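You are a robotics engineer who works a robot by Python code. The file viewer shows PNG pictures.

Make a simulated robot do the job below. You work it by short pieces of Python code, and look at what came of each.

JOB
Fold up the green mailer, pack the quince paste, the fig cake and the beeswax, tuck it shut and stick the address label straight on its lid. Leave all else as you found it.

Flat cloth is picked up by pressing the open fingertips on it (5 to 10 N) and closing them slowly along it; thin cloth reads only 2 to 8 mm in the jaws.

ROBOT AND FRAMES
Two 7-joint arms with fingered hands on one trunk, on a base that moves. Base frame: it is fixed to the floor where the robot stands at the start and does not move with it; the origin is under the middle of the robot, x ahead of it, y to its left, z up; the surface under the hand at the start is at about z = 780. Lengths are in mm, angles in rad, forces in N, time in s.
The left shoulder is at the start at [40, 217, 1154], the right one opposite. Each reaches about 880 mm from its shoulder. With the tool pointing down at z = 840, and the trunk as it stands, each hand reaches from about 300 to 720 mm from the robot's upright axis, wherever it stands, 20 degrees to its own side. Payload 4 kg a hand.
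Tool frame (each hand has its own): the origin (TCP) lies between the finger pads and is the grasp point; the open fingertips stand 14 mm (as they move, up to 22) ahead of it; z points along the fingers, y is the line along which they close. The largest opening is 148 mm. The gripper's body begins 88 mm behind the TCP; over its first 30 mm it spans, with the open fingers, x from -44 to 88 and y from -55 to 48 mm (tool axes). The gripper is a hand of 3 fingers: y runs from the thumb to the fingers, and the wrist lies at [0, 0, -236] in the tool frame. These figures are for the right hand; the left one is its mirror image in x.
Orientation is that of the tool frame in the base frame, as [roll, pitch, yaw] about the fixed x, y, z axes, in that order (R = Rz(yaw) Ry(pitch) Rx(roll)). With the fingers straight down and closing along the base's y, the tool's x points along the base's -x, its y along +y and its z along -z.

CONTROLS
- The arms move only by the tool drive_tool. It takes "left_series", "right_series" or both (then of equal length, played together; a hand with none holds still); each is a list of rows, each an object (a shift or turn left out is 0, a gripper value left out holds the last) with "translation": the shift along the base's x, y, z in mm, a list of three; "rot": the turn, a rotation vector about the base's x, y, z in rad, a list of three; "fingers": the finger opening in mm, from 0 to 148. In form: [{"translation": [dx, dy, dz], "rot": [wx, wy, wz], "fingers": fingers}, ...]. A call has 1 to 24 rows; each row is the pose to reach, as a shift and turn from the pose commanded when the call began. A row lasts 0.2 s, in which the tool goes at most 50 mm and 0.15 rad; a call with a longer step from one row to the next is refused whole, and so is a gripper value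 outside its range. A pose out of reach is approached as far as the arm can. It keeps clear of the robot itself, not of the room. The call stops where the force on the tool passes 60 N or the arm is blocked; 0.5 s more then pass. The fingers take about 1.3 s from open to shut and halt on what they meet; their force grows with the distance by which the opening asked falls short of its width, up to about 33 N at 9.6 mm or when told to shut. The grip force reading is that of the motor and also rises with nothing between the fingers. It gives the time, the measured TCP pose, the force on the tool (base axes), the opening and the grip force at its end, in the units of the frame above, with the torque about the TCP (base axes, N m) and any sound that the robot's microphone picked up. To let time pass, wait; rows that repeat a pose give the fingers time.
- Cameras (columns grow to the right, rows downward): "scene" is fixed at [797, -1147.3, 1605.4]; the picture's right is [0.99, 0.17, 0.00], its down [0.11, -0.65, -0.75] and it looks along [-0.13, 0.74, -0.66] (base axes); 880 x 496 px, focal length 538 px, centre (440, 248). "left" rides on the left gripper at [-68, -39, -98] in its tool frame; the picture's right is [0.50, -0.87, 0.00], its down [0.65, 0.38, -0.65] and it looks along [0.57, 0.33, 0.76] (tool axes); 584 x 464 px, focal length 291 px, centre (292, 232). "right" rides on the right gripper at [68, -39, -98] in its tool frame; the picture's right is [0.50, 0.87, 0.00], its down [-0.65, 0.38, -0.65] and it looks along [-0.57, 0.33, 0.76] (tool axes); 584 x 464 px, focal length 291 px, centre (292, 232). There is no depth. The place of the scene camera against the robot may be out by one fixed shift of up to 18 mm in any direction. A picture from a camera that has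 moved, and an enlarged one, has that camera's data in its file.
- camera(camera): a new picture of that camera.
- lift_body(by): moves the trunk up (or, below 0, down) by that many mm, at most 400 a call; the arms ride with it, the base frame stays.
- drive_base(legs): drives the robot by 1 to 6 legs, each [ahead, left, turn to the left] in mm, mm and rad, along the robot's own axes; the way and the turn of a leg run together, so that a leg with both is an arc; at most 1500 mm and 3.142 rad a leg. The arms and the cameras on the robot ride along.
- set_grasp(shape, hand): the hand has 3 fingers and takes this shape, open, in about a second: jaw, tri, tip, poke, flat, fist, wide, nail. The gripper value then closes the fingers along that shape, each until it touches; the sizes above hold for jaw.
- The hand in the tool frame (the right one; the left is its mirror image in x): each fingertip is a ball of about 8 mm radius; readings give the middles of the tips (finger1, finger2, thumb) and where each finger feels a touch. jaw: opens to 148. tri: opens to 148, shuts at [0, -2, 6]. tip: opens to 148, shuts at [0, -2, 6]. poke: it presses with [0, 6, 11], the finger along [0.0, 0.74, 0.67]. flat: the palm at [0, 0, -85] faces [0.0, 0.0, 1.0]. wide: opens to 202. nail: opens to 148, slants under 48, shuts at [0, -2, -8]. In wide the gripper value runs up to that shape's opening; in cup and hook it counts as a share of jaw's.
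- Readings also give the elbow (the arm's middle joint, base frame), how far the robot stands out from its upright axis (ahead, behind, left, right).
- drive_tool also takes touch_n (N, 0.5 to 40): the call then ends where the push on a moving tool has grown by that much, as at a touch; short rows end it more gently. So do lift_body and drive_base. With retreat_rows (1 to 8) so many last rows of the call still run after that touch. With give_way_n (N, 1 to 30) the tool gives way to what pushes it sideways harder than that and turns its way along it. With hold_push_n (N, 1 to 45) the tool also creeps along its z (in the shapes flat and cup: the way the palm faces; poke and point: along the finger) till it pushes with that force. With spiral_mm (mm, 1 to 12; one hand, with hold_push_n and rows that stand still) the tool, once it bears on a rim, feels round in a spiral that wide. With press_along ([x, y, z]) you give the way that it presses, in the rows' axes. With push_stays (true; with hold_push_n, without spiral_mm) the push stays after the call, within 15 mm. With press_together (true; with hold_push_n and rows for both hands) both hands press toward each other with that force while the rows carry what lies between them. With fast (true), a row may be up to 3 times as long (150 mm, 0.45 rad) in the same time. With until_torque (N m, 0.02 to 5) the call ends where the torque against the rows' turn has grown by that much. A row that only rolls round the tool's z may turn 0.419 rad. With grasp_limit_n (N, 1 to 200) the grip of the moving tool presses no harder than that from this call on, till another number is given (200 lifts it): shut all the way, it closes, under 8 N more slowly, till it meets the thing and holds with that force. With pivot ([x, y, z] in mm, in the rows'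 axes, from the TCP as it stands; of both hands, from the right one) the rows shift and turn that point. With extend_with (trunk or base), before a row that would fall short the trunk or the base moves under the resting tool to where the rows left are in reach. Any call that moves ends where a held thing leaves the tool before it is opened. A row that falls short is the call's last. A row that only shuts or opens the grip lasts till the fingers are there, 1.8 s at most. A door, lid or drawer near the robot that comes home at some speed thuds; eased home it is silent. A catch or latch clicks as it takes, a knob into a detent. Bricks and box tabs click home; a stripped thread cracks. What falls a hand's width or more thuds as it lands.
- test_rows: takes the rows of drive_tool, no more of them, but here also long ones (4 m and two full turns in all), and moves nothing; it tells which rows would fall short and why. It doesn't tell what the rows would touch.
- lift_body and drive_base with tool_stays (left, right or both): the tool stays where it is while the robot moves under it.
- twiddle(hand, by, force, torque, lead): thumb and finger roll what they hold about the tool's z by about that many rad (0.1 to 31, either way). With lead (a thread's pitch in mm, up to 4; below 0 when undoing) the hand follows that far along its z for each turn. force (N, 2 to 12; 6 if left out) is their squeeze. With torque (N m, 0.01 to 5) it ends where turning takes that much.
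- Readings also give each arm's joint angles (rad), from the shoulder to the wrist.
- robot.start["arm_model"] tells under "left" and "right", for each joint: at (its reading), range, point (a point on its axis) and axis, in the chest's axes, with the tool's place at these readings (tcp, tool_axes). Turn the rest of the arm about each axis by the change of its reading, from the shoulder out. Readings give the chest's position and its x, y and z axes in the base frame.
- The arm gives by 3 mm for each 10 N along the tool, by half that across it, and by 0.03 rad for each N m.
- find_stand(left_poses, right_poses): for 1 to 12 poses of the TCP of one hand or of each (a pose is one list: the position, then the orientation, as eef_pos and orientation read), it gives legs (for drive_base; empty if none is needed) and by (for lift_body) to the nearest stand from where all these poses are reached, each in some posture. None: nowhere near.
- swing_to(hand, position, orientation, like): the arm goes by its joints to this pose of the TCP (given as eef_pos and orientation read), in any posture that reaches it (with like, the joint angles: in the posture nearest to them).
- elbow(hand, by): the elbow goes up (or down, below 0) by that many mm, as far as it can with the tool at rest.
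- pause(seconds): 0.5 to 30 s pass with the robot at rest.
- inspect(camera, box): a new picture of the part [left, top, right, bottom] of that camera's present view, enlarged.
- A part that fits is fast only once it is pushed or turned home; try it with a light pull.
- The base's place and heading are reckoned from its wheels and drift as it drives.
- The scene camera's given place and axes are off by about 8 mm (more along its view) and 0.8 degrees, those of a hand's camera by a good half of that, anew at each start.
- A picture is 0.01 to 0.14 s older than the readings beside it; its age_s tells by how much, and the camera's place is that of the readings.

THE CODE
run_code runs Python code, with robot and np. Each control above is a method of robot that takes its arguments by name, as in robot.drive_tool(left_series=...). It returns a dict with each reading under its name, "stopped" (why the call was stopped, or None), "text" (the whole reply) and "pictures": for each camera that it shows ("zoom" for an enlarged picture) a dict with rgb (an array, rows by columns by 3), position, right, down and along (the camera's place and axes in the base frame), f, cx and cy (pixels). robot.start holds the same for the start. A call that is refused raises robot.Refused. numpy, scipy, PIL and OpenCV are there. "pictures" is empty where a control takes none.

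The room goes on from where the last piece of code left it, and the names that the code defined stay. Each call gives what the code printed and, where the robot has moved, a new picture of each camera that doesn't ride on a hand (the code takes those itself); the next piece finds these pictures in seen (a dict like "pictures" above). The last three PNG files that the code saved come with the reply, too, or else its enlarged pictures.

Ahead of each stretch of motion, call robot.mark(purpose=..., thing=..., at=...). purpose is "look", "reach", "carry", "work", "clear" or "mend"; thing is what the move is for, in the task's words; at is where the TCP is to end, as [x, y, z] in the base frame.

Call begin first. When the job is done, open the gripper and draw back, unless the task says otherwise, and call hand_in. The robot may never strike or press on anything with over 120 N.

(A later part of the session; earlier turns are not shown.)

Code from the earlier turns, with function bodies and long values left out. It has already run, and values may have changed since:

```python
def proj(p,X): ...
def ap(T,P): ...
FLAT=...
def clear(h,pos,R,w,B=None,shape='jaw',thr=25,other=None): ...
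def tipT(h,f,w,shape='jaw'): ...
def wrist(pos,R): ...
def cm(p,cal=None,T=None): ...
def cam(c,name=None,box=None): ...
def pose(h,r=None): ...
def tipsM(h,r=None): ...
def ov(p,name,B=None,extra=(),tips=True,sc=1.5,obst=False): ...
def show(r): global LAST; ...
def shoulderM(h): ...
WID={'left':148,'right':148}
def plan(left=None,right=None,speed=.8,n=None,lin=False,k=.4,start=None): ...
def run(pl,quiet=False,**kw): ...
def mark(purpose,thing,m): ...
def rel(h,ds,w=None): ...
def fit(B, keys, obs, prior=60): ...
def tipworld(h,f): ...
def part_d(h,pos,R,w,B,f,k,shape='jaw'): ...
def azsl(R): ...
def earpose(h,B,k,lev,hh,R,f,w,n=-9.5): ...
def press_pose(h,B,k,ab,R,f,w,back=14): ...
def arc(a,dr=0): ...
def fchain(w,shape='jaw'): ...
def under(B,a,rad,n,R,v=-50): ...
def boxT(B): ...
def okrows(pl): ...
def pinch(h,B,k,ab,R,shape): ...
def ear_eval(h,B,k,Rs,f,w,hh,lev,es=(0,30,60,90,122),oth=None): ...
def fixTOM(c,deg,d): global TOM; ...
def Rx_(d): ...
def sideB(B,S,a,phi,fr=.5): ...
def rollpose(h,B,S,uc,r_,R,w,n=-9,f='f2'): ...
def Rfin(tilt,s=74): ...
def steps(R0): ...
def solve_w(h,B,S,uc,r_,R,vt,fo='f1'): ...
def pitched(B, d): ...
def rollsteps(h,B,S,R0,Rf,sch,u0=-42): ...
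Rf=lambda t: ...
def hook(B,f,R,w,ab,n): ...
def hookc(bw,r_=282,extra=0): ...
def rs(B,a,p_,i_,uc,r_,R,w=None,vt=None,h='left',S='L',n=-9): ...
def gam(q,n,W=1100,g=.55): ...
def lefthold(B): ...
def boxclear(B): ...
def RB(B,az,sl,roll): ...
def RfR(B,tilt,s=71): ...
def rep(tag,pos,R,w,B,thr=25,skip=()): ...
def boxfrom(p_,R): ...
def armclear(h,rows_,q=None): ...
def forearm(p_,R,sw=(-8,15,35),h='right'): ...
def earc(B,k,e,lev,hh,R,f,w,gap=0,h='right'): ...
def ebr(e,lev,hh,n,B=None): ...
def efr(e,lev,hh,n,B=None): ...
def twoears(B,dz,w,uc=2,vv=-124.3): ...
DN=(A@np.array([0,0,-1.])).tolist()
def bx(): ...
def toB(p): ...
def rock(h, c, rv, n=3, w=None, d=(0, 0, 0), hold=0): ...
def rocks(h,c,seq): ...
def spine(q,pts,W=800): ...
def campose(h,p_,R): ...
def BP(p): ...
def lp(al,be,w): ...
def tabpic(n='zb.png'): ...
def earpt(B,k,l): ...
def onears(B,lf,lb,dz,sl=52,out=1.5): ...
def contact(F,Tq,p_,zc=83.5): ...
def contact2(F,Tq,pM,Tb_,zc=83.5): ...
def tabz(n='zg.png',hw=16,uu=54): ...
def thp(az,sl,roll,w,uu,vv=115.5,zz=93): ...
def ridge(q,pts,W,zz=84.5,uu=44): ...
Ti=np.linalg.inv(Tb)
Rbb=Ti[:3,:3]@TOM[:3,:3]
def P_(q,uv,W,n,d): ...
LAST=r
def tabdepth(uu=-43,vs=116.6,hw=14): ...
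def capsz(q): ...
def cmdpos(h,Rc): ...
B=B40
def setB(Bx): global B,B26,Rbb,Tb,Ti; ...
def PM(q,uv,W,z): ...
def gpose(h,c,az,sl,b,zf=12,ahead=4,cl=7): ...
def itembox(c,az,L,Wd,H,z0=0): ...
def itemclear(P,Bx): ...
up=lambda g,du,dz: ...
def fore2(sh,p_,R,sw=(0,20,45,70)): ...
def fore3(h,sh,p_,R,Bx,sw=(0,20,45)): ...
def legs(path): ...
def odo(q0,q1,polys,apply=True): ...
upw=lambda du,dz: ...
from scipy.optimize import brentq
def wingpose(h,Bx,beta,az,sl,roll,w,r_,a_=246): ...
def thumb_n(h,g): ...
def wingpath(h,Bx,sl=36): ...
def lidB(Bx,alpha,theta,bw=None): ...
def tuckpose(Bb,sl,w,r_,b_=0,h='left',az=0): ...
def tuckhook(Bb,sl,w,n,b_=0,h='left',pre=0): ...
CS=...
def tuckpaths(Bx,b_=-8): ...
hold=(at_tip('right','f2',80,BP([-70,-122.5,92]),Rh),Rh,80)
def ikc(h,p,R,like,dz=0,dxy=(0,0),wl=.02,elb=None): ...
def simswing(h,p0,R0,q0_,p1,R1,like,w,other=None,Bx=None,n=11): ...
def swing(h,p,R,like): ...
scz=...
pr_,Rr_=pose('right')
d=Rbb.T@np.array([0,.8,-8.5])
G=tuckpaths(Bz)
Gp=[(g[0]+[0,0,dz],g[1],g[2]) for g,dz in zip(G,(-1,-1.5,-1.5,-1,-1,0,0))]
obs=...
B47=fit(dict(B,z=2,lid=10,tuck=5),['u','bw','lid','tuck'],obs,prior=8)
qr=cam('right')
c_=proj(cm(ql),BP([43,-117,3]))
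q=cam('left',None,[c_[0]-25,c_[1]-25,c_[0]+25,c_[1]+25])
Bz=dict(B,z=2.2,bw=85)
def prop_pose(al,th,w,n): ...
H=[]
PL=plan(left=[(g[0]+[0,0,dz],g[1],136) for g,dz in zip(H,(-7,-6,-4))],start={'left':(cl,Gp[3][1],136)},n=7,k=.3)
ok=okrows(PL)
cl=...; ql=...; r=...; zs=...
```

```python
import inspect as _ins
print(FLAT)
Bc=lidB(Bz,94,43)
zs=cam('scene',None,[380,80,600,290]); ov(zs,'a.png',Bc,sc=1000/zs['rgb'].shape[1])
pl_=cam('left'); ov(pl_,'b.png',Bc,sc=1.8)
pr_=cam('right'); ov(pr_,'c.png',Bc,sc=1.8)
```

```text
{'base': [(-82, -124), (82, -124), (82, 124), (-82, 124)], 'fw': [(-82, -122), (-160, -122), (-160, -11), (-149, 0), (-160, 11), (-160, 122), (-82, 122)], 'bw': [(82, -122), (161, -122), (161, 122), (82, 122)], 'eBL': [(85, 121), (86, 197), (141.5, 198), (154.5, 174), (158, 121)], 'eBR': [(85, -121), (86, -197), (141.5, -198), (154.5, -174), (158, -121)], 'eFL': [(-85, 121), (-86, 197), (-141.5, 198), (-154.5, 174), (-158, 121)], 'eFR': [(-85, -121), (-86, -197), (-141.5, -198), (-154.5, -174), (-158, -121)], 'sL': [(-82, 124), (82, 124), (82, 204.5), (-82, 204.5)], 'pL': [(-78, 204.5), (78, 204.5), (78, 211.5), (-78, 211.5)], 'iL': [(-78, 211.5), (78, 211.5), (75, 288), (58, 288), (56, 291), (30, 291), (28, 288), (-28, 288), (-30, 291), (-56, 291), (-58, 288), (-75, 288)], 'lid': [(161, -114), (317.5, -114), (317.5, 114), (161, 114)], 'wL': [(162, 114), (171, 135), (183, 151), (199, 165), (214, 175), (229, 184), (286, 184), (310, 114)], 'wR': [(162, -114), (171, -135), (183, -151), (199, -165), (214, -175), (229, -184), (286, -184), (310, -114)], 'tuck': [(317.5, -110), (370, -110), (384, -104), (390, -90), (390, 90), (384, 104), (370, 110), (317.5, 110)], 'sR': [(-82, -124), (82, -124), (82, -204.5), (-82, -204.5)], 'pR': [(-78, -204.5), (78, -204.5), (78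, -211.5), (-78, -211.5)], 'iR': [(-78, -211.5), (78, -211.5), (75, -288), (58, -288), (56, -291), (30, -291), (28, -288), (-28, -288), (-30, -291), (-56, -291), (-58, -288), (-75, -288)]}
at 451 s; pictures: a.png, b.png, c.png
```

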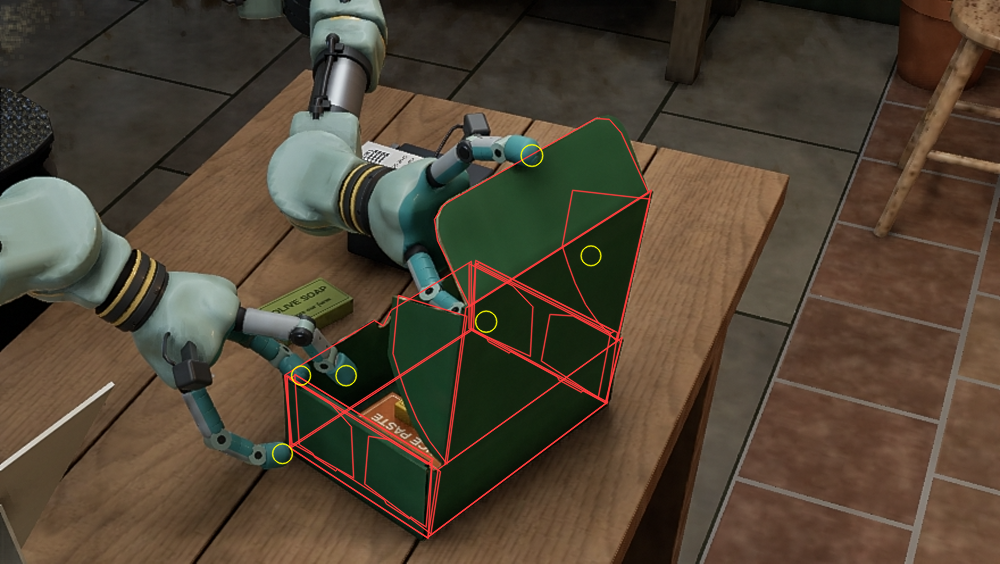

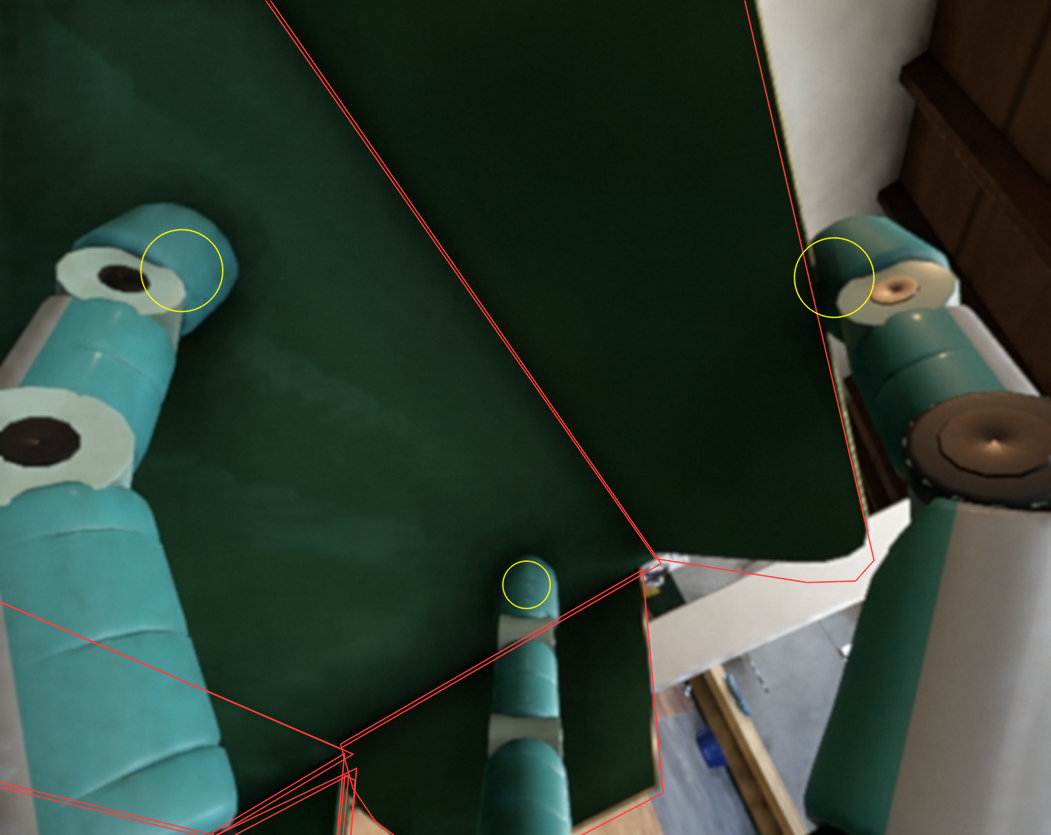

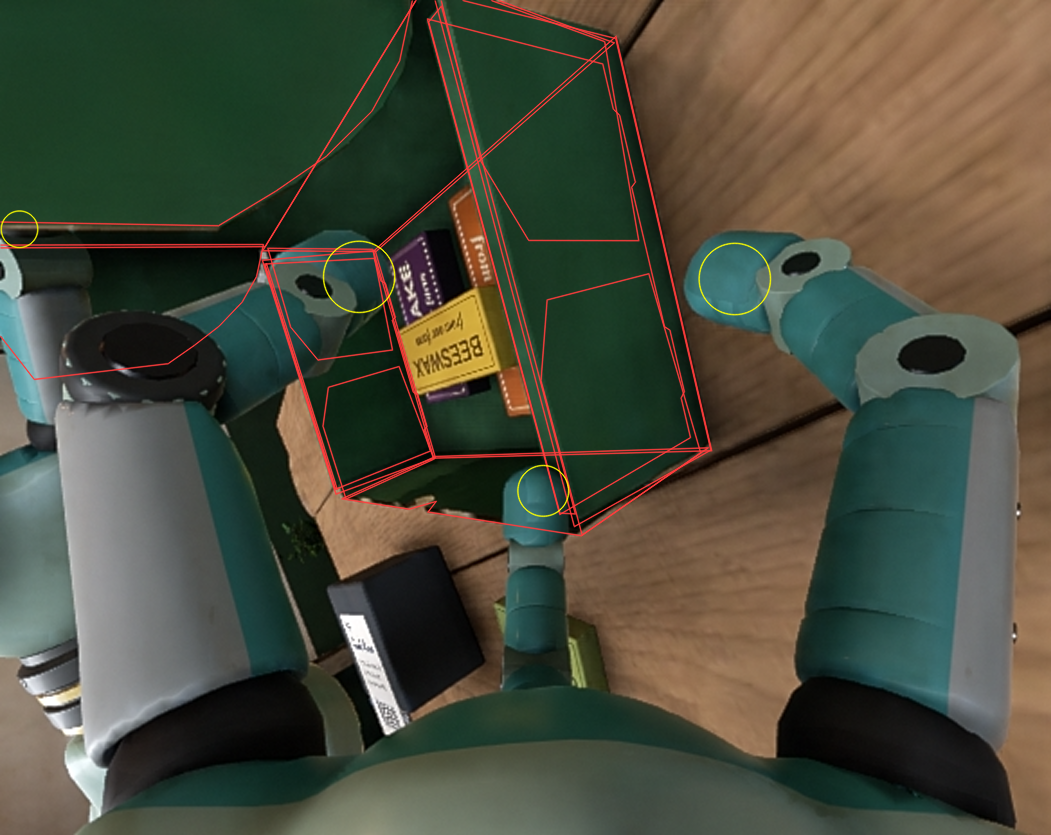

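```python
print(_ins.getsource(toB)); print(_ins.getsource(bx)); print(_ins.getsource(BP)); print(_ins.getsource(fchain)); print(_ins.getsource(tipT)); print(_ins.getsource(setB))
for h in ('left','right'):
    print(h,{k:toB(v).round(1) for k,v in tipsM(h).items()})
print(LAST['text'])
print([ (toB(g[0]).round(1),g[2],g[3]['lid'],g[3]['tuck'],g[4]) for g in H])
print(toB(cl[0]),cl[2])
```

```text
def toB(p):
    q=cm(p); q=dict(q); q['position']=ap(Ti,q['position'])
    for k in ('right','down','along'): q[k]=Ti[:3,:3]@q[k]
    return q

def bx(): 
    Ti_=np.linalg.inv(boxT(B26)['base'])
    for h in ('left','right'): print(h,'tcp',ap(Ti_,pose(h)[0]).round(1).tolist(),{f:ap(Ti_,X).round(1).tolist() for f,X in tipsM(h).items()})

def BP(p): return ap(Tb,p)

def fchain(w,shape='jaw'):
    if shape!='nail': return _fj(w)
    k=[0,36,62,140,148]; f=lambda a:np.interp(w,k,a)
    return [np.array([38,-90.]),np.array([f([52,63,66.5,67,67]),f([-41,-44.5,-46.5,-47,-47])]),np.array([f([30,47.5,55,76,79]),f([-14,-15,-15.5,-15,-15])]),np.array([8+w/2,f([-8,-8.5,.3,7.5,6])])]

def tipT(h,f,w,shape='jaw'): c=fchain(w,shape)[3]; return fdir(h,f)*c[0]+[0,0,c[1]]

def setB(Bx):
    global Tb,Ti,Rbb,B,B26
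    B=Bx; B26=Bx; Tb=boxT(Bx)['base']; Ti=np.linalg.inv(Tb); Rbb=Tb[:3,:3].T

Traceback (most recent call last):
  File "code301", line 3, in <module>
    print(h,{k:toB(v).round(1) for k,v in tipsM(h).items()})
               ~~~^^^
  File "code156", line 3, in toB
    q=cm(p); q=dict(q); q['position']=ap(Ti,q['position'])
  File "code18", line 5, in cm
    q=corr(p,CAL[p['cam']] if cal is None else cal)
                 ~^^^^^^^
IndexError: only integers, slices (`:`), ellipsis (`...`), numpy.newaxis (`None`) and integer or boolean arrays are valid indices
at 451 s; pictures: none, as the robot has not moved
```

```python
bx()
print(LAST['text'])
for g in H: print(ap(Ti,g[0]).round(1),g[2],round(180-g[3]['lid']-g[3]['bw'],1),g[3]['tuck'],g[4], 'slope',round(np.degrees(np.arcsin(-g[1][2,2])),1))
print('cl',ap(Ti,cl[0]).round(1),cl[2])
def info(g,h='left'):
    p,R,w,Bb,x=g
    T=boxT(Bb)
    Tl=np.linalg.inv(T['lid']); Tt=np.linalg.inv(T['tuck'])
    f1=ap(Tl,p+R@tipT(h,'f1',w)); th=ap(Tt,p+R@tipT(h,'th',w))
    print('a %.0f th %.0f tcp'%(180-Bb['lid']-Bb['bw'],Bb['tuck']),ap(Ti,p).round(1),'sl %.1f w %.0f'%(np.degrees(np.arcsin(-R[2,2])),w),'f1(lid r,b,n)',(f1-[161,0,0]).round(1),'th(tuck)',(th-[317.5,0,0]).round(1),'wr',round(np.linalg.norm(wrist(p,R)-shoulderM(h))),[c for c in clear(h,p,R,w,Bb,'jaw',8,('right',*pose('right'),WID['right'],'jaw'))])
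for g in H: info(g)
print()
for g in [tuckhook(lidB(Bz,94,55),-6,140,-17,-8),tuckhook(lidB(Bz,94,65),0,140,-16,-8),tuckhook(lidB(Bz,94,75),4,140,-14,-8),tuckpose(lidB(Bz,93,85),10,140,52,-8), tuckpose(lidB(Bz,91,97),10,136,48,-8)]+[tuckpose(lidB(Bz,al,97,bw),sl,w,r_,-8) for al,th,sl,w,r_,bw in CS]: info(g)
```

```text
left tcp [72.9, -6.7, 232.4] {'f1': [85.6, 59.2, 195.8], 'f2': [86.0, -72.4, 198.6], 'th': [66.0, -6.7, 305.2]}
right tcp [-32.6, -151.1, 104.0] {'f1': [-21.1, -187.4, 73.4], 'f2': [-67.5, -120.6, 90.8], 'th': [1.1, -136.7, 136.8]}
time_s: 450.6
left_eef_pos: [774.6, -184.7, 1011.6]
left_orientation: [-1.38, -0.004, -2.185]
left_wrist_force: [-2.0, 2.5, 5.7]
left_ft_torque: [0.15, 0.3, -0.2]
left_width: 135.6
left_grip_force: 0.1
left_shape: jaw
left_fingertips: [[-66.1, 38.0, 5.4], [65.5, 35.9, 6.7], [0.3, -72.8, 7.1]]
left_touch: [[-69.4, 45.5, 13.3], [68.9, 43.2, 14.3], [-0.3, -67.8, -1.2]]
left_joint angles: [1.541, 0.499, -1.801, 1.6, -0.098, -1.201, -0.82]
left_elbow: [544.8, 216.5, 1038.4]
right_eef_pos: [605.5, -242.6, 883.2]
right_orientation: [-2.269, 0.214, -1.572]
right_wrist_force: [4.5, -1.0, 10.5]
right_still pressing with: 11
right_ft_torque: [0.46, -0.01, -0.2]
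right_width: 80.5
right_grip_force: 0.0
right_shape: jaw
right_fingertips: [[42.0, 24.3, 5.5], [-41.1, 24.4, 5.8], [0.3, -48.8, 5.8]]
right_touch: [-, [-40.2, 29.2, 13.1], -]
right_joint angles: [1.623, 0.562, -1.714, 1.854, -2.541, 0.96, 1.031]
right_elbow: [219.4, -459.0, 1067.8]
left joints allow a turn about the tool's z of: [2.793, -5.236]
trunk travel left (down, up): [-233.0, 273.0]
robot x, y, heading: [49.1, 44.6, -0.439]
stands out: [787.0, 276.0, 439.0, 451.0]
chest position: [54.2, 43.3, 1053.5]
chest axes: [[0.9056, -0.4241, -0.0031], [0.4241, 0.9056, -0.0002], [0.0029, -0.0011, 1.0]]
[ 64.9  -8.  242.6] 136 86 12 79.25 slope -0.6
[ 70.2  -8.  239.4] 136 90 26 77.75 slope -5.6
[ 74.7  -8.  232.6] 136 94 42 75.75 slope -10.9
cl [ 74.7  -8.  228.6] 136.0
a 86 th 12 tcp [ 64.9  -8.  242.6] sl -0.6 w 136 f1(lid r,b,n) [123.2  57.8  10.5] th(tuck) [ 79.2  -8.  -13. ] wr 481 [(-1, 'f1tip', 'lid'), (-1, 'f2tip', 'lid'), (-1, 'th', 'tuck')]
a 90 th 26 tcp [ 70.2  -8.  239.4] sl -5.6 w 136 f1(lid r,b,n) [119.7  57.8  10.5] th(tuck) [ 77.8  -8.  -14. ] wr 490 [(-1, 'f1tip', 'lid'), (-1, 'f2tip', 'lid'), (-1, 'th', 'tuck')]
a 94 th 42 tcp [ 74.7  -8.  232.6] sl -10.9 w 136 f1(lid r,b,n) [113.7  57.8  10.5] th(tuck) [ 75.8  -8.  -15. ] wr 502 [(-1, 'f1tip', 'lid'), (-1, 'f2tip', 'lid'), (-1, 'th', 'tuck')]

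a 94 th 55 tcp [ 59.4  -8.  218.6] sl -6.0 w 140 f1(lid r,b,n) [96.4 59.5 27.7] th(tuck) [ 69.8  -8.  -17. ] wr 483 [(-1, 'th', 'tuck')]
a 94 th 65 tcp [ 46.5  -8.  206.7] sl -0.0 w 140 f1(lid r,b,n) [82.6 59.5 43.7] th(tuck) [ 63.8  -8.  -16. ] wr 467 [(-1, 'th', 'tuck')]
a 94 th 75 tcp [ 38.8  -8.  194.6] sl 4.0 w 140 f1(lid r,b,n) [69.4 59.5 53.3] th(tuck) [ 57.8  -8.  -14. ] wr 459 [(-1, 'th', 'tuck')]
a 93 th 85 tcp [ 27.6  -8.  180.8] sl 10.0 w 140 f1(lid r,b,n) [55.6 59.5 66.6] th(tuck) [52.  -8.  -9.2] wr 450 [(-1, 'th', 'tuck')]
a 91 th 97 tcp [ 23.8  -8.  169.5] sl 10.0 w 136 f1(lid r,b,n) [47.5 57.8 68.1] th(tuck) [48. -8. -8.] wr 447 [(-1, 'thtip', 'tuck')]
a 80 th 97 tcp [ -8.   -8.  166.1] sl 12.0 w 122 f1(lid r,b,n) [64.4 51.8 87.1] th(tuck) [46. -8. -8.] wr 417 [(-1, 'thtip', 'tuck')]
a 68 th 97 tcp [-39.9  -8.  160.1] sl 17.0 w 102 f1(lid r,b,n) [ 91.8  43.1 102. ] th(tuck) [44. -8. -8.] wr 388 [(-1, 'thtip', 'tuck')]
a 56 th 97 tcp [-66.3  -8.  152.5] sl 24.0 w 76 f1(lid r,b,n) [124.2  31.8 102.9] th(tuck) [42. -8. -8.] wr 370 [(-1, 'thtip', 'tuck')]
a 45 th 97 tcp [-82.   -8.  142.9] sl 32.0 w 50 f1(lid r,b,n) [149.9  20.6  90.6] th(tuck) [40. -8. -8.] wr 369 [(-1, 'thtip', 'tuck'), (7, 'f1tip', 'tuck'), (7, 'f2tip', 'tuck')]
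a 35 th 97 tcp [-88.9  -8.  130.8] sl 39.0 w 26 f1(lid r,b,n) [163.5  10.2  71.8] th(tuck) [38. -8. -8.] wr 379 [(-1, 'thtip', 'tuck'), (5, 'f1tip', 'tuck'), (5, 'f2tip', 'tuck')]
a 28 th 97 tcp [-89.5  -8.  121.5] sl 43.0 w 10 f1(lid r,b,n) [166.7   3.3  56.2] th(tuck) [35. -8. -8.] wr 389 [(-1, 'thtip', 'tuck'), (6, 'f1tip', 'tuck'), (6, 'f2tip', 'tuck')]
a 21 th 97 tcp [-90.3  -8.  108.1] sl 46.0 w 2 f1(lid r,b,n) [167.7  -0.2  46.7] th(tuck) [32. -8. -8.] wr 397 [(-1, 'thtip', 'tuck'), (6, 'f1tip', 'tuck'), (6, 'f2tip', 'tuck')]
at 451 s; pictures: none, as the robot has not moved
```

```python
def dang(w):
    c=fchain(w); d=c[3]-c[2]; return np.degrees(np.arctan2(-d[0],d[1]))
print([(w,round(dang(w),1)) for w in (136,122,102,76,50,26,10,2)])
G1=[tuckhook(lidB(Bz,94,55),-6,136,-17,-8),tuckhook(lidB(Bz,94,65),-1,136,-15.5,-8),tuckhook(lidB(Bz,93.5,76),3,136,-13,-8)]
phi0=None; G2=[]
for al,th,sl,w,bw in [(93,86,7,136,85),(91,97,10,136,85.5),(80,97,12,122,86.5),(68,97,17,102,87.5),(56,97,24,76,88),(45,97,32,50,88),(35,97,39,26,88),(28,97,43,10,88),(21,97,46,2,88)]:
    phi=th-al+sl+dang(w)
    if phi0 is None: phi0=phi
    G2.append(tuckpose(lidB(Bz,al,th,bw),sl,w,59-8*np.radians(phi-phi0),-8))
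for g in G1+G2: info(g)
PL=plan(left=[g[:3] for g in G1+G2[:2]],speed=.35,start={'left':cl})
print(len(PL['left'])); print(okrows(plan(left=[g[:3] for g in G1+G2],speed=.8)))
```

```text
[(136, np.float64(-1.7)), (122, np.float64(6.7)), (102, np.float64(16.0)), (76, np.float64(22.5)), (50, np.float64(26.3)), (26, np.float64(29.0)), (10, np.float64(30.9)), (2, np.float64(31.8))]
a 94 th 55 tcp [ 60.  -8. 220.] sl -6.0 w 136 f1(lid r,b,n) [98.8 57.8 27.4] th(tuck) [ 68.8  -8.  -17. ] wr 483 [(-1, 'th', 'tuck')]
a 94 th 65 tcp [ 47.4  -8.  208.3] sl -1.0 w 136 f1(lid r,b,n) [85.4 57.8 42.4] th(tuck) [ 64.   -8.  -15.5] wr 468 [(-1, 'th', 'tuck')]
a 94 th 76 tcp [ 38.2  -8.  194.1] sl 3.0 w 136 f1(lid r,b,n) [70.4 57.8 52.5] th(tuck) [ 57.3  -8.  -13. ] wr 459 [(-1, 'th', 'tuck')]
a 93 th 86 tcp [ 24.6  -8.  181.6] sl 7.0 w 136 f1(lid r,b,n) [57.4 57.8 67.6] th(tuck) [59. -8. -9.] wr 446 [(-1, 'th', 'tuck')]
a 91 th 97 tcp [ 14.4  -8.  168.6] sl 10.0 w 136 f1(lid r,b,n) [46.4 57.8 76.8] th(tuck) [56.8 -8.  -8. ] wr 438 [(-1, 'thtip', 'tuck')]
a 80 th 97 tcp [-14.8  -8.  163.8] sl 12.0 w 122 f1(lid r,b,n) [63.4 51.8 94.8] th(tuck) [53.8 -8.  -8. ] wr 410 [(-1, 'thtip', 'tuck')]
a 68 th 97 tcp [-44.6  -8.  157.1] sl 17.0 w 102 f1(lid r,b,n) [ 91.   43.1 108.1] th(tuck) [50.1 -8.  -8. ] wr 384 [(-1, 'thtip', 'tuck')]
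a 56 th 97 tcp [-68.3  -8.  149.5] sl 24.0 w 76 f1(lid r,b,n) [123.7  31.8 107.4] th(tuck) [46.5 -8.  -8. ] wr 368 [(-1, 'thtip', 'tuck')]
a 45 th 97 tcp [-82.7  -8.  140.2] sl 32.0 w 50 f1(lid r,b,n) [149.5  20.6  93.9] th(tuck) [43.4 -8.  -8. ] wr 368 [(-1, 'thtip', 'tuck')]
a 35 th 97 tcp [-88.8  -8.  128.5] sl 39.0 w 26 f1(lid r,b,n) [163.2  10.2  74.4] th(tuck) [40.6 -8.  -8. ] wr 379 [(-1, 'thtip', 'tuck'), (5, 'f1tip', 'tuck'), (5, 'f2tip', 'tuck')]
a 28 th 97 tcp [-89.5  -8.  117.9] sl 43.0 w 10 f1(lid r,b,n) [166.2   3.3  60. ] th(tuck) [38.8 -8.  -8. ] wr 389 [(-1, 'thtip', 'tuck'), (6, 'f1tip', 'tuck'), (6, 'f2tip', 'tuck')]
a 21 th 97 tcp [-90.2  -8.  102.9] sl 46.0 w 2 f1(lid r,b,n) [167.1  -0.2  51.9] th(tuck) [37.3 -8.  -8. ] wr 397 [(-1, 'thtip', 'tuck'), (4, 'f2tip', 'fw'), (6, 'f1tip', 'tuck'), (6, 'f2tip', 'tuck'), (7, 'f1tip', 'fw')]
8
(True, 'every row is in reach')
at 451 s; pictures: scene
```

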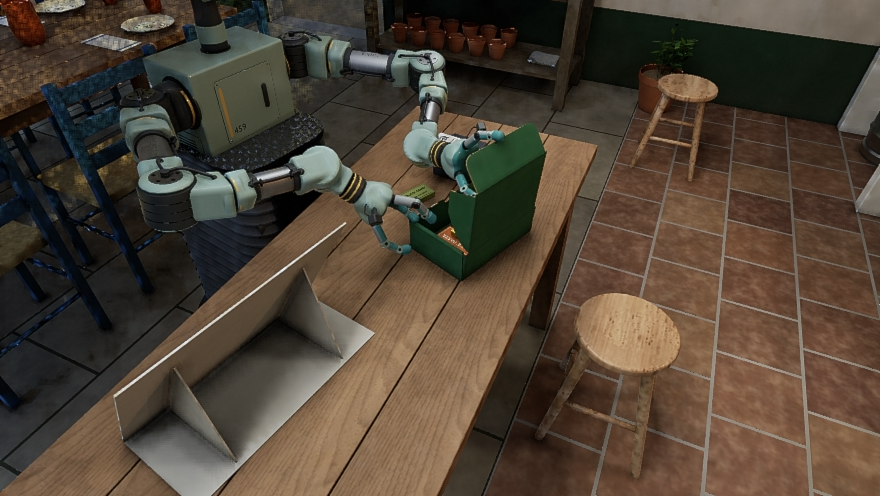

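```python
dz=lambda g,d:(g[0]+np.array([0,0,-d]),g[1],g[2])
W=[dz(G1[0],3),dz(G1[1],2.5),dz(G1[2],2)]
PL=plan(left=W,n=10,start={'left':cl})
mark('work','tuck flap of the green mailer',W[-1][0])
r=run(PL); cl=PL['left'][-1]
bx(); print(r['left_touch'])
Bc=G1[2][3]
zs=cam('scene',None,[380,80,600,290]); scz=1000/zs['rgb'].shape[1]; ov(zs,'a.png',Bc,sc=scz)
pl_=cam('left'); ov(pl_,'b.png',Bc,sc=1.8)
```

```text
t 453.3 stopped: None
  left [-22.6  80.9 195.3] F [-1.6 -0.6  3.1] w 134.9 g 0.1 q [1.59, 0.57, -1.82, 1.8, 0.22, -1.25, -0.97] elb [-328.  415.  274.]
  right [-136.4  -31.9  103.9] F [ 4.9  0.1 10.6] w 81.1 g 0.0 q [1.62, 0.56, -1.72, 1.86, -2.54, 0.96, 1.03] elb [-451. -347.  287.]
   ['left_touch: [-, -, [0.4, -67.8, -1.9]]', 'right_still pressing with: 11', 'right_touch: [-, [-40.9, 29.3, 12.9], -]', "left joints allow a turn about the tool's z of: [2.618, -4.887]"]
left tcp [38.2, -7.5, 195.3] {'f1': [42.1, 58.5, 157.0], 'f2': [41.5, -73.2, 157.1], 'th': [47.7, -7.2, 268.5]}
right tcp [-32.1, -151.5, 103.9] {'f1': [-20.7, -187.8, 73.3], 'f2': [-67.4, -120.8, 91.3], 'th': [1.5, -137.1, 136.7]}
[None, None, [0.4, -67.8, -1.9]]
at 453 s; pictures: scene, a.png, b.png
```

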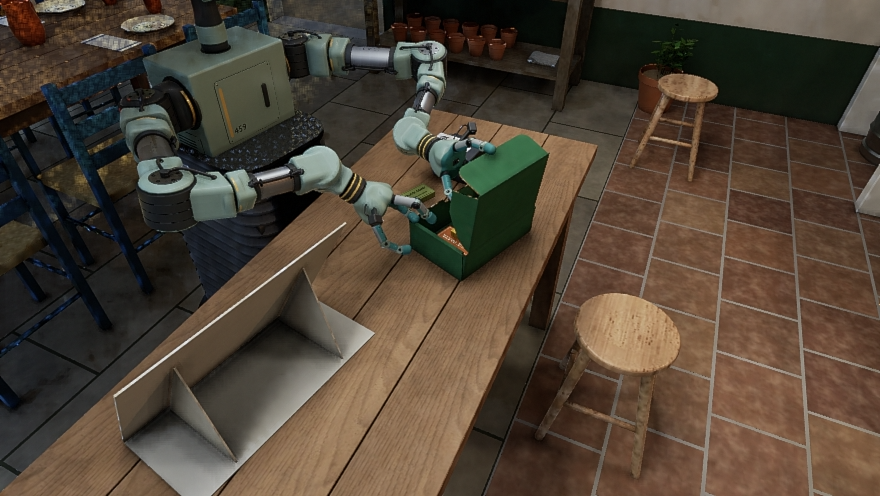

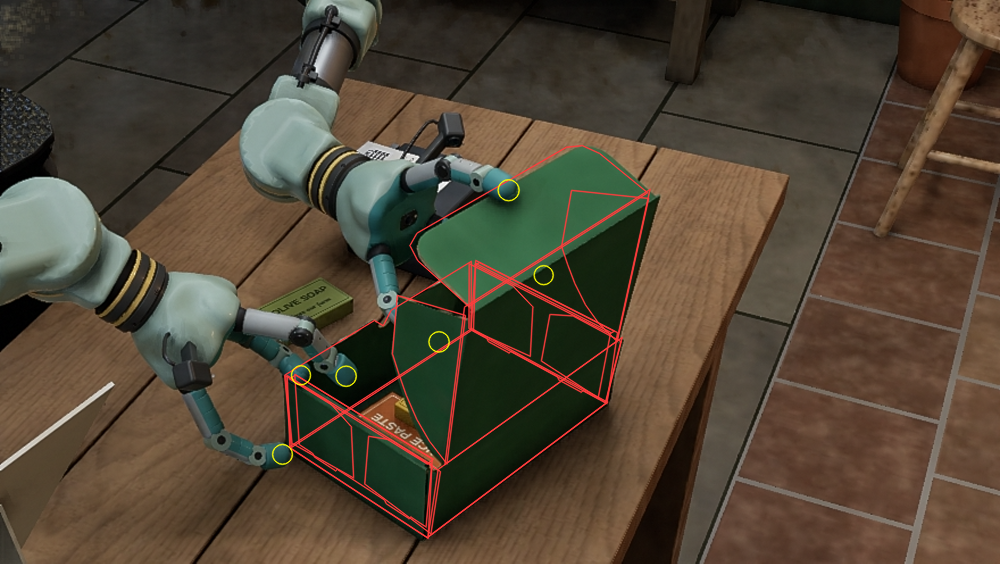

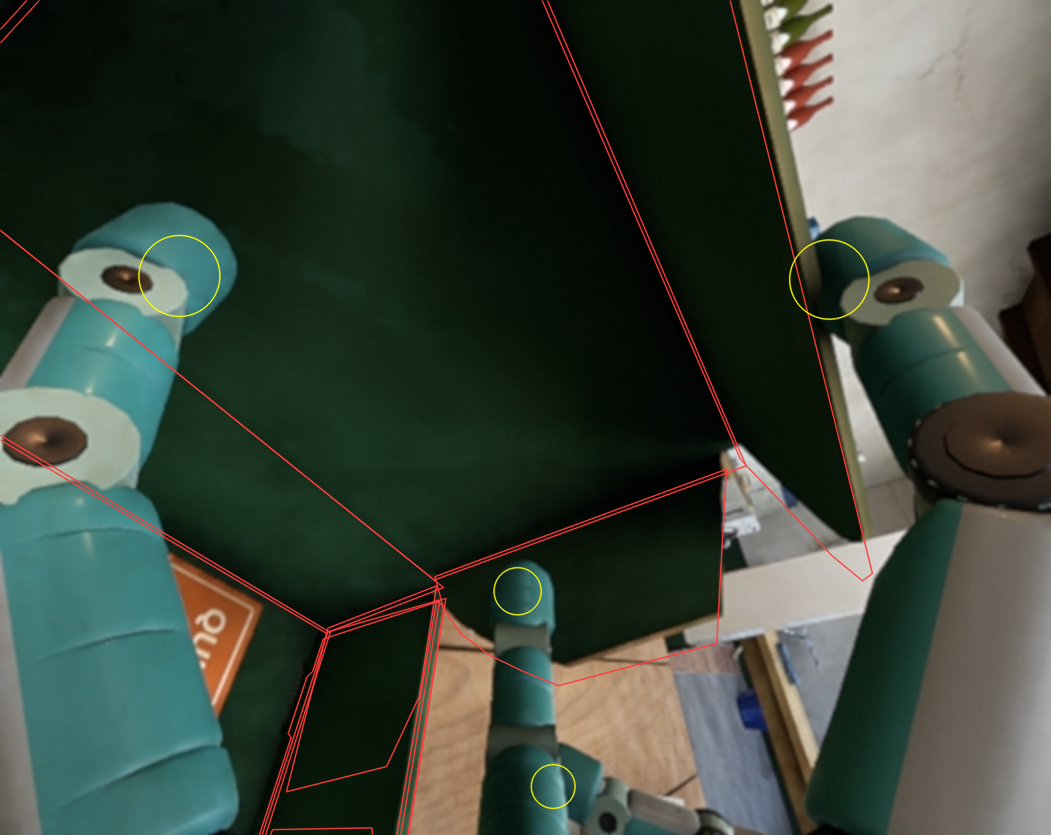

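```python
gam(zs,'a.png',1400); gam(pl_,'b.png',1168)
Bc=fit(dict(Bc),['lid','tuck'],[(zs,scz,'tuck',(317.5,110),(658,197)),(pl_,1.8,'wR',(286,-184),(720,615)),(pl_,1.8,'tuck',(317.5,-110),(738,445)),(pl_,1.8,'tuck',(384,-104),(862,540))])
print(180-Bc['lid']-Bc['bw'])
ov(zs,'a.png',Bc,sc=scz); ov(pl_,'b.png',Bc,sc=1.8)
print(ap(np.linalg.inv(boxT(Bc)['tuck']),tipsM('left')['th'])-[317.5,0,0])
```

```text
{'lid': -2.2, 'tuck': 74.5} res [-0.4  0.3  1.   0.7 -3.1 -1.8  0.3  0.5]
97.18984230562322
[68.  -7.2 -3.6]
at 453 s; pictures: a.png, b.png
```

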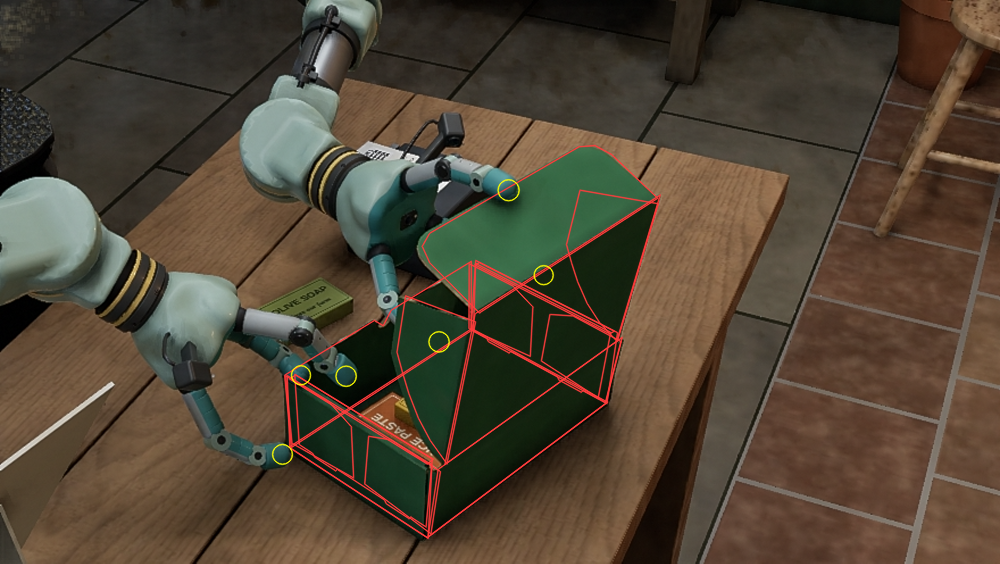

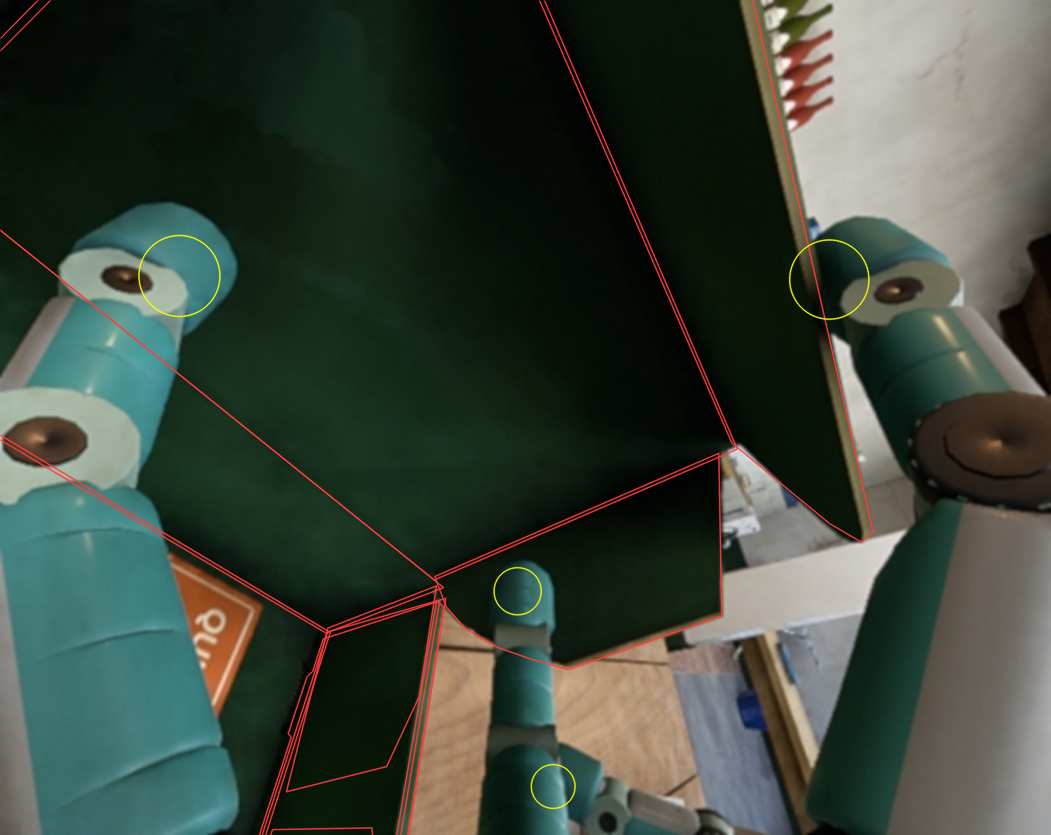

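```python
def sweep(lst,r0,phi0=None):
    G=[]
    for al,th,sl,w,bw in lst:
        phi=th-al+sl+dang(w)
        if phi0 is None: phi0=phi
        G.append(tuckpose(lidB(Bz,al,th,bw),sl,w,r0-8*np.radians(phi-phi0),-8))
    return G
G2=sweep([(95,88,8,136,85),(90,97,12,134,85.5),(80,97,15,122,86.5),(68,97,20,102,87.5),(56,97,27,76,88),(45,97,35,50,88),(35,97,42,26,88),(28,97,47,10,88),(21,97,50,2,88)],62)
for g in G2: info(g)
W=[dz(G2[0],1.5),dz(G2[1],1),dz(G2[2],1)]
PL=plan(left=W,n=10,start={'left':cl})
print(okrows(plan(left=[g[:3] for g in G2],speed=.8)))
mark('work','tuck flap and lid of the green mailer',W[-1][0])
r=run(PL); cl=PL['left'][-1]
bx(); print(r['left_fingertips'])
Bc=G2[2][3]
zs=cam('scene',None,[380,80,600,290]); scz=1000/zs['rgb'].shape[1]; ov(zs,'a.png',Bc,sc=scz)
pl_=cam('left'); ov(pl_,'b.png',Bc,sc=1.8)
pr_=cam('right'); ov(pr_,'c.png',Bc,sc=1.8)
```

```text
a 95 th 88 tcp [ 25.7  -8.  181.6] sl 8.0 w 136 f1(lid r,b,n) [55.1 57.8 69.1] th(tuck) [62.  -8.  -8.7] wr 446 [(-1, 'th', 'tuck')]
a 90 th 97 tcp [  6.7  -8.  169. ] sl 12.0 w 134 f1(lid r,b,n) [48.7 57.  84.9] th(tuck) [59.3 -8.  -8. ] wr 430 [(-1, 'thtip', 'tuck')]
a 80 th 97 tcp [-20.8  -8.  164.1] sl 15.0 w 122 f1(lid r,b,n) [ 65.2  51.8 102.5] th(tuck) [56.5 -8.  -8. ] wr 404 [(-1, 'thtip', 'tuck')]
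a 68 th 97 tcp [-49.8  -8.  157. ] sl 20.0 w 102 f1(lid r,b,n) [ 93.7  43.1 114.3] th(tuck) [52.8 -8.  -8. ] wr 380 [(-1, 'thtip', 'tuck')]
a 56 th 97 tcp [-72.4  -8.  149. ] sl 27.0 w 76 f1(lid r,b,n) [126.5  31.8 111.9] th(tuck) [49.3 -8.  -8. ] wr 368 [(-1, 'thtip', 'tuck')]
a 45 th 97 tcp [-85.6  -8.  139.3] sl 35.0 w 50 f1(lid r,b,n) [151.7  20.6  97.1] th(tuck) [46.1 -8.  -8. ] wr 371 [(-1, 'thtip', 'tuck')]
a 35 th 97 tcp [-90.7  -8.  127. ] sl 42.0 w 26 f1(lid r,b,n) [164.5  10.2  76.9] th(tuck) [43.3 -8.  -8. ] wr 384 [(-1, 'thtip', 'tuck'), (7, 'f1tip', 'tuck'), (7, 'f2tip', 'tuck')]
a 28 th 97 tcp [-90.7  -8.  116.4] sl 47.0 w 10 f1(lid r,b,n) [167.2   3.3  62.2] th(tuck) [41.4 -8.  -8. ] wr 399 [(-1, 'thtip', 'tuck'), (8, 'f1tip', 'tuck'), (8, 'f2tip', 'tuck')]
a 21 th 97 tcp [-91.   -8.  101.2] sl 50.0 w 2 f1(lid r,b,n) [167.6  -0.2  54. ] th(tuck) [39.9 -8.  -8. ] wr 407 [(-1, 'thtip', 'tuck'), (2, 'f2tip', 'fw'), (6, 'f1tip', 'fw'), (7, 'f1tip', 'tuck'), (7, 'f2tip', 'tuck')]
(True, 'every row is in reach')
t 455.9 stopped: None
  left [-77.3  98.2 163.6] F [0.6 1.1 1.5] w 114.2 g 0.1 q [1.66, 0.64, -1.87, 2.02, 0.52, -1.37, -1.02] elb [-335.  441.  299.]
  right [-136.7  -31.7  104. ] F [ 3.   0.2 11. ] w 80.5 g 0.1 q [1.62, 0.56, -1.72, 1.86, -2.55, 0.96, 1.03] elb [-454. -347.  286.]
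   ['left_touch: [-, -, [-0.1, -67.1, 8.0]]', 'right_still pressing with: 11', 'right_touch: [-, [-40.7, 28.1, 12.5], -]', "left joints allow a turn about the tool's z of: [2.618, -5.236]"]
left tcp [-19.2, -9.2, 163.6] {'f1': [-22.1, 48.9, 129.7], 'f2': [-21.1, -66.9, 129.2], 'th': [4.3, -9.7, 232.4]}
right tcp [-32.6, -151.4, 104.0] {'f1': [-21.2, -187.8, 73.4], 'f2': [-67.9, -120.8, 91.4], 'th': [1.2, -137.0, 136.7]}
[[-58.1, 33.5, 5.8], [57.7, 33.7, 7.0], [0.4, -72.6, 5.2]]
at 456 s; pictures: scene, a.png, b.png, c.png
```

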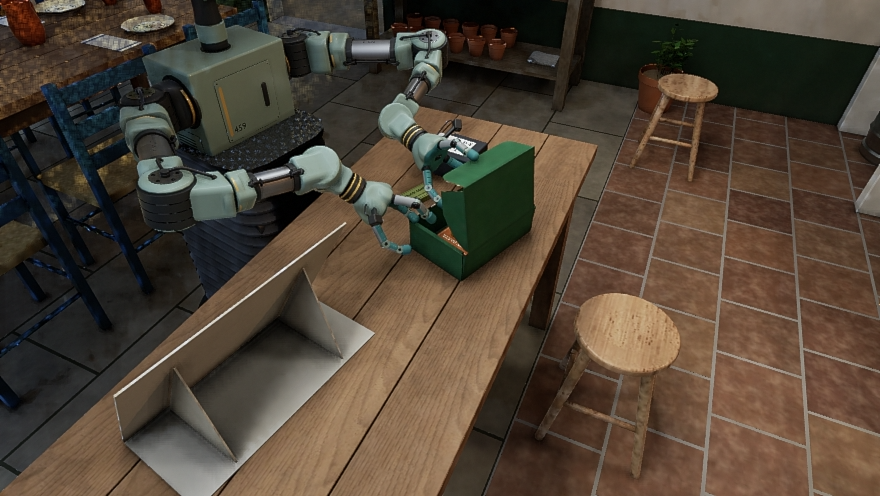

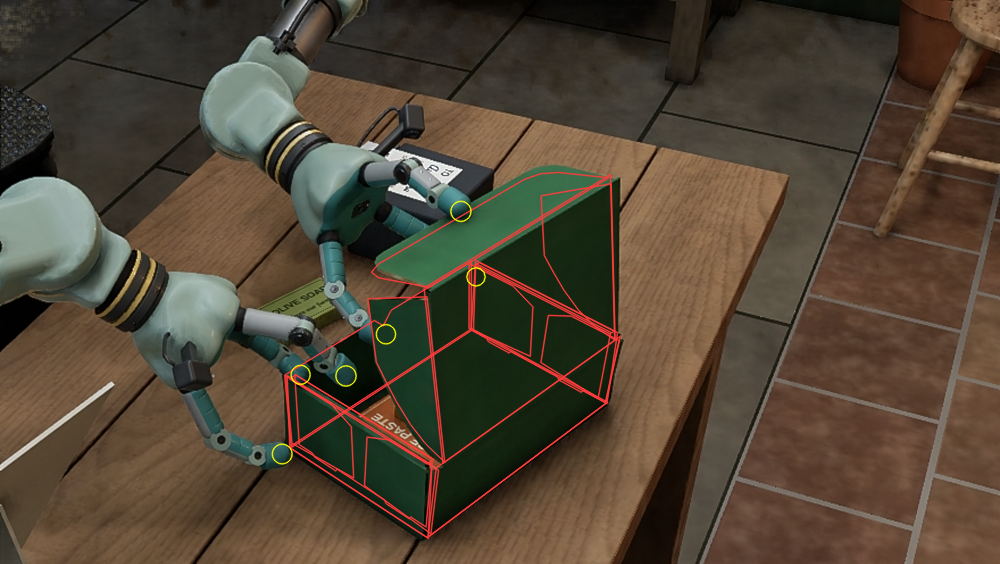

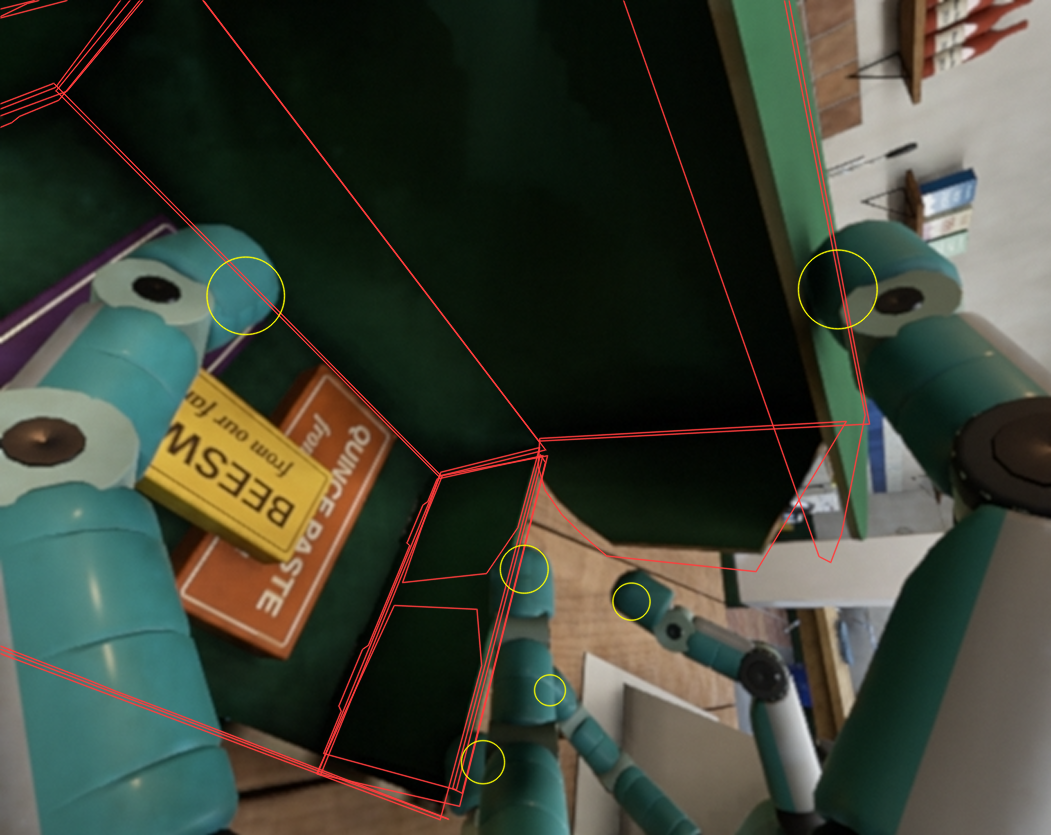

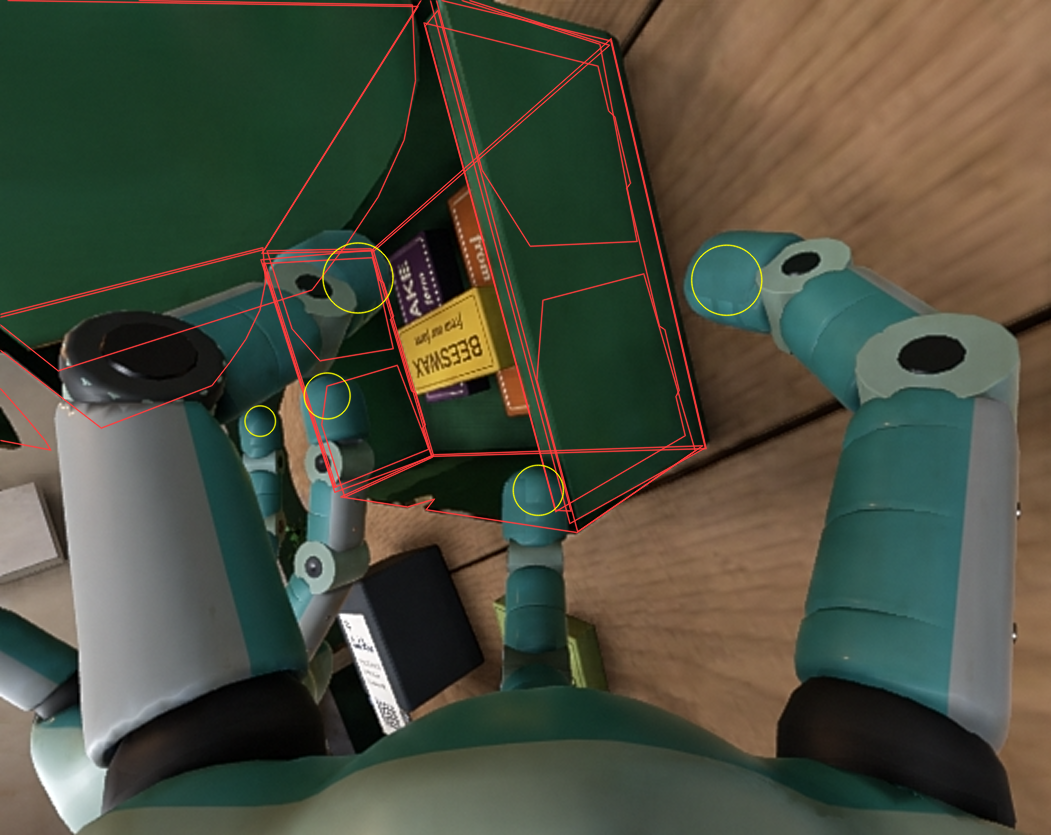

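```python
Bc=fit(dict(Bc),['lid','tuck'],[(zs,scz,'tuck',(317.5,110),(620,179)),(pl_,1.8,'wR',(286,-184),(765,552)),(pl_,1.8,'tuck',(384,-104,1),(858,535)),(pr_,1.8,'wR',(286,-184),(60,372))])
print(180-Bc['lid']-Bc['bw'])
print(ap(np.linalg.inv(boxT(Bc)['tuck']),tipsM('left')['th'])-[317.5,0,0])
z2=cam('scene',None,[440,130,510,190]); gam(z2,'a.png',1000,.7)
z3=cam('left',None,[380,60,584,240]); gam(z3,'b.png',1000,.7)
ov(pl_,'c.png',Bc,sc=1.8)
```

```text
{'lid': 12.1, 'tuck': 93.4} res [ -7.   -1.1  -1.5   6.7  -0.2  10.9 -11.8  -7. ]
81.4192233320228
[58.9 -9.7 -6.1]
at 456 s; pictures: a.png, b.png, c.png
```

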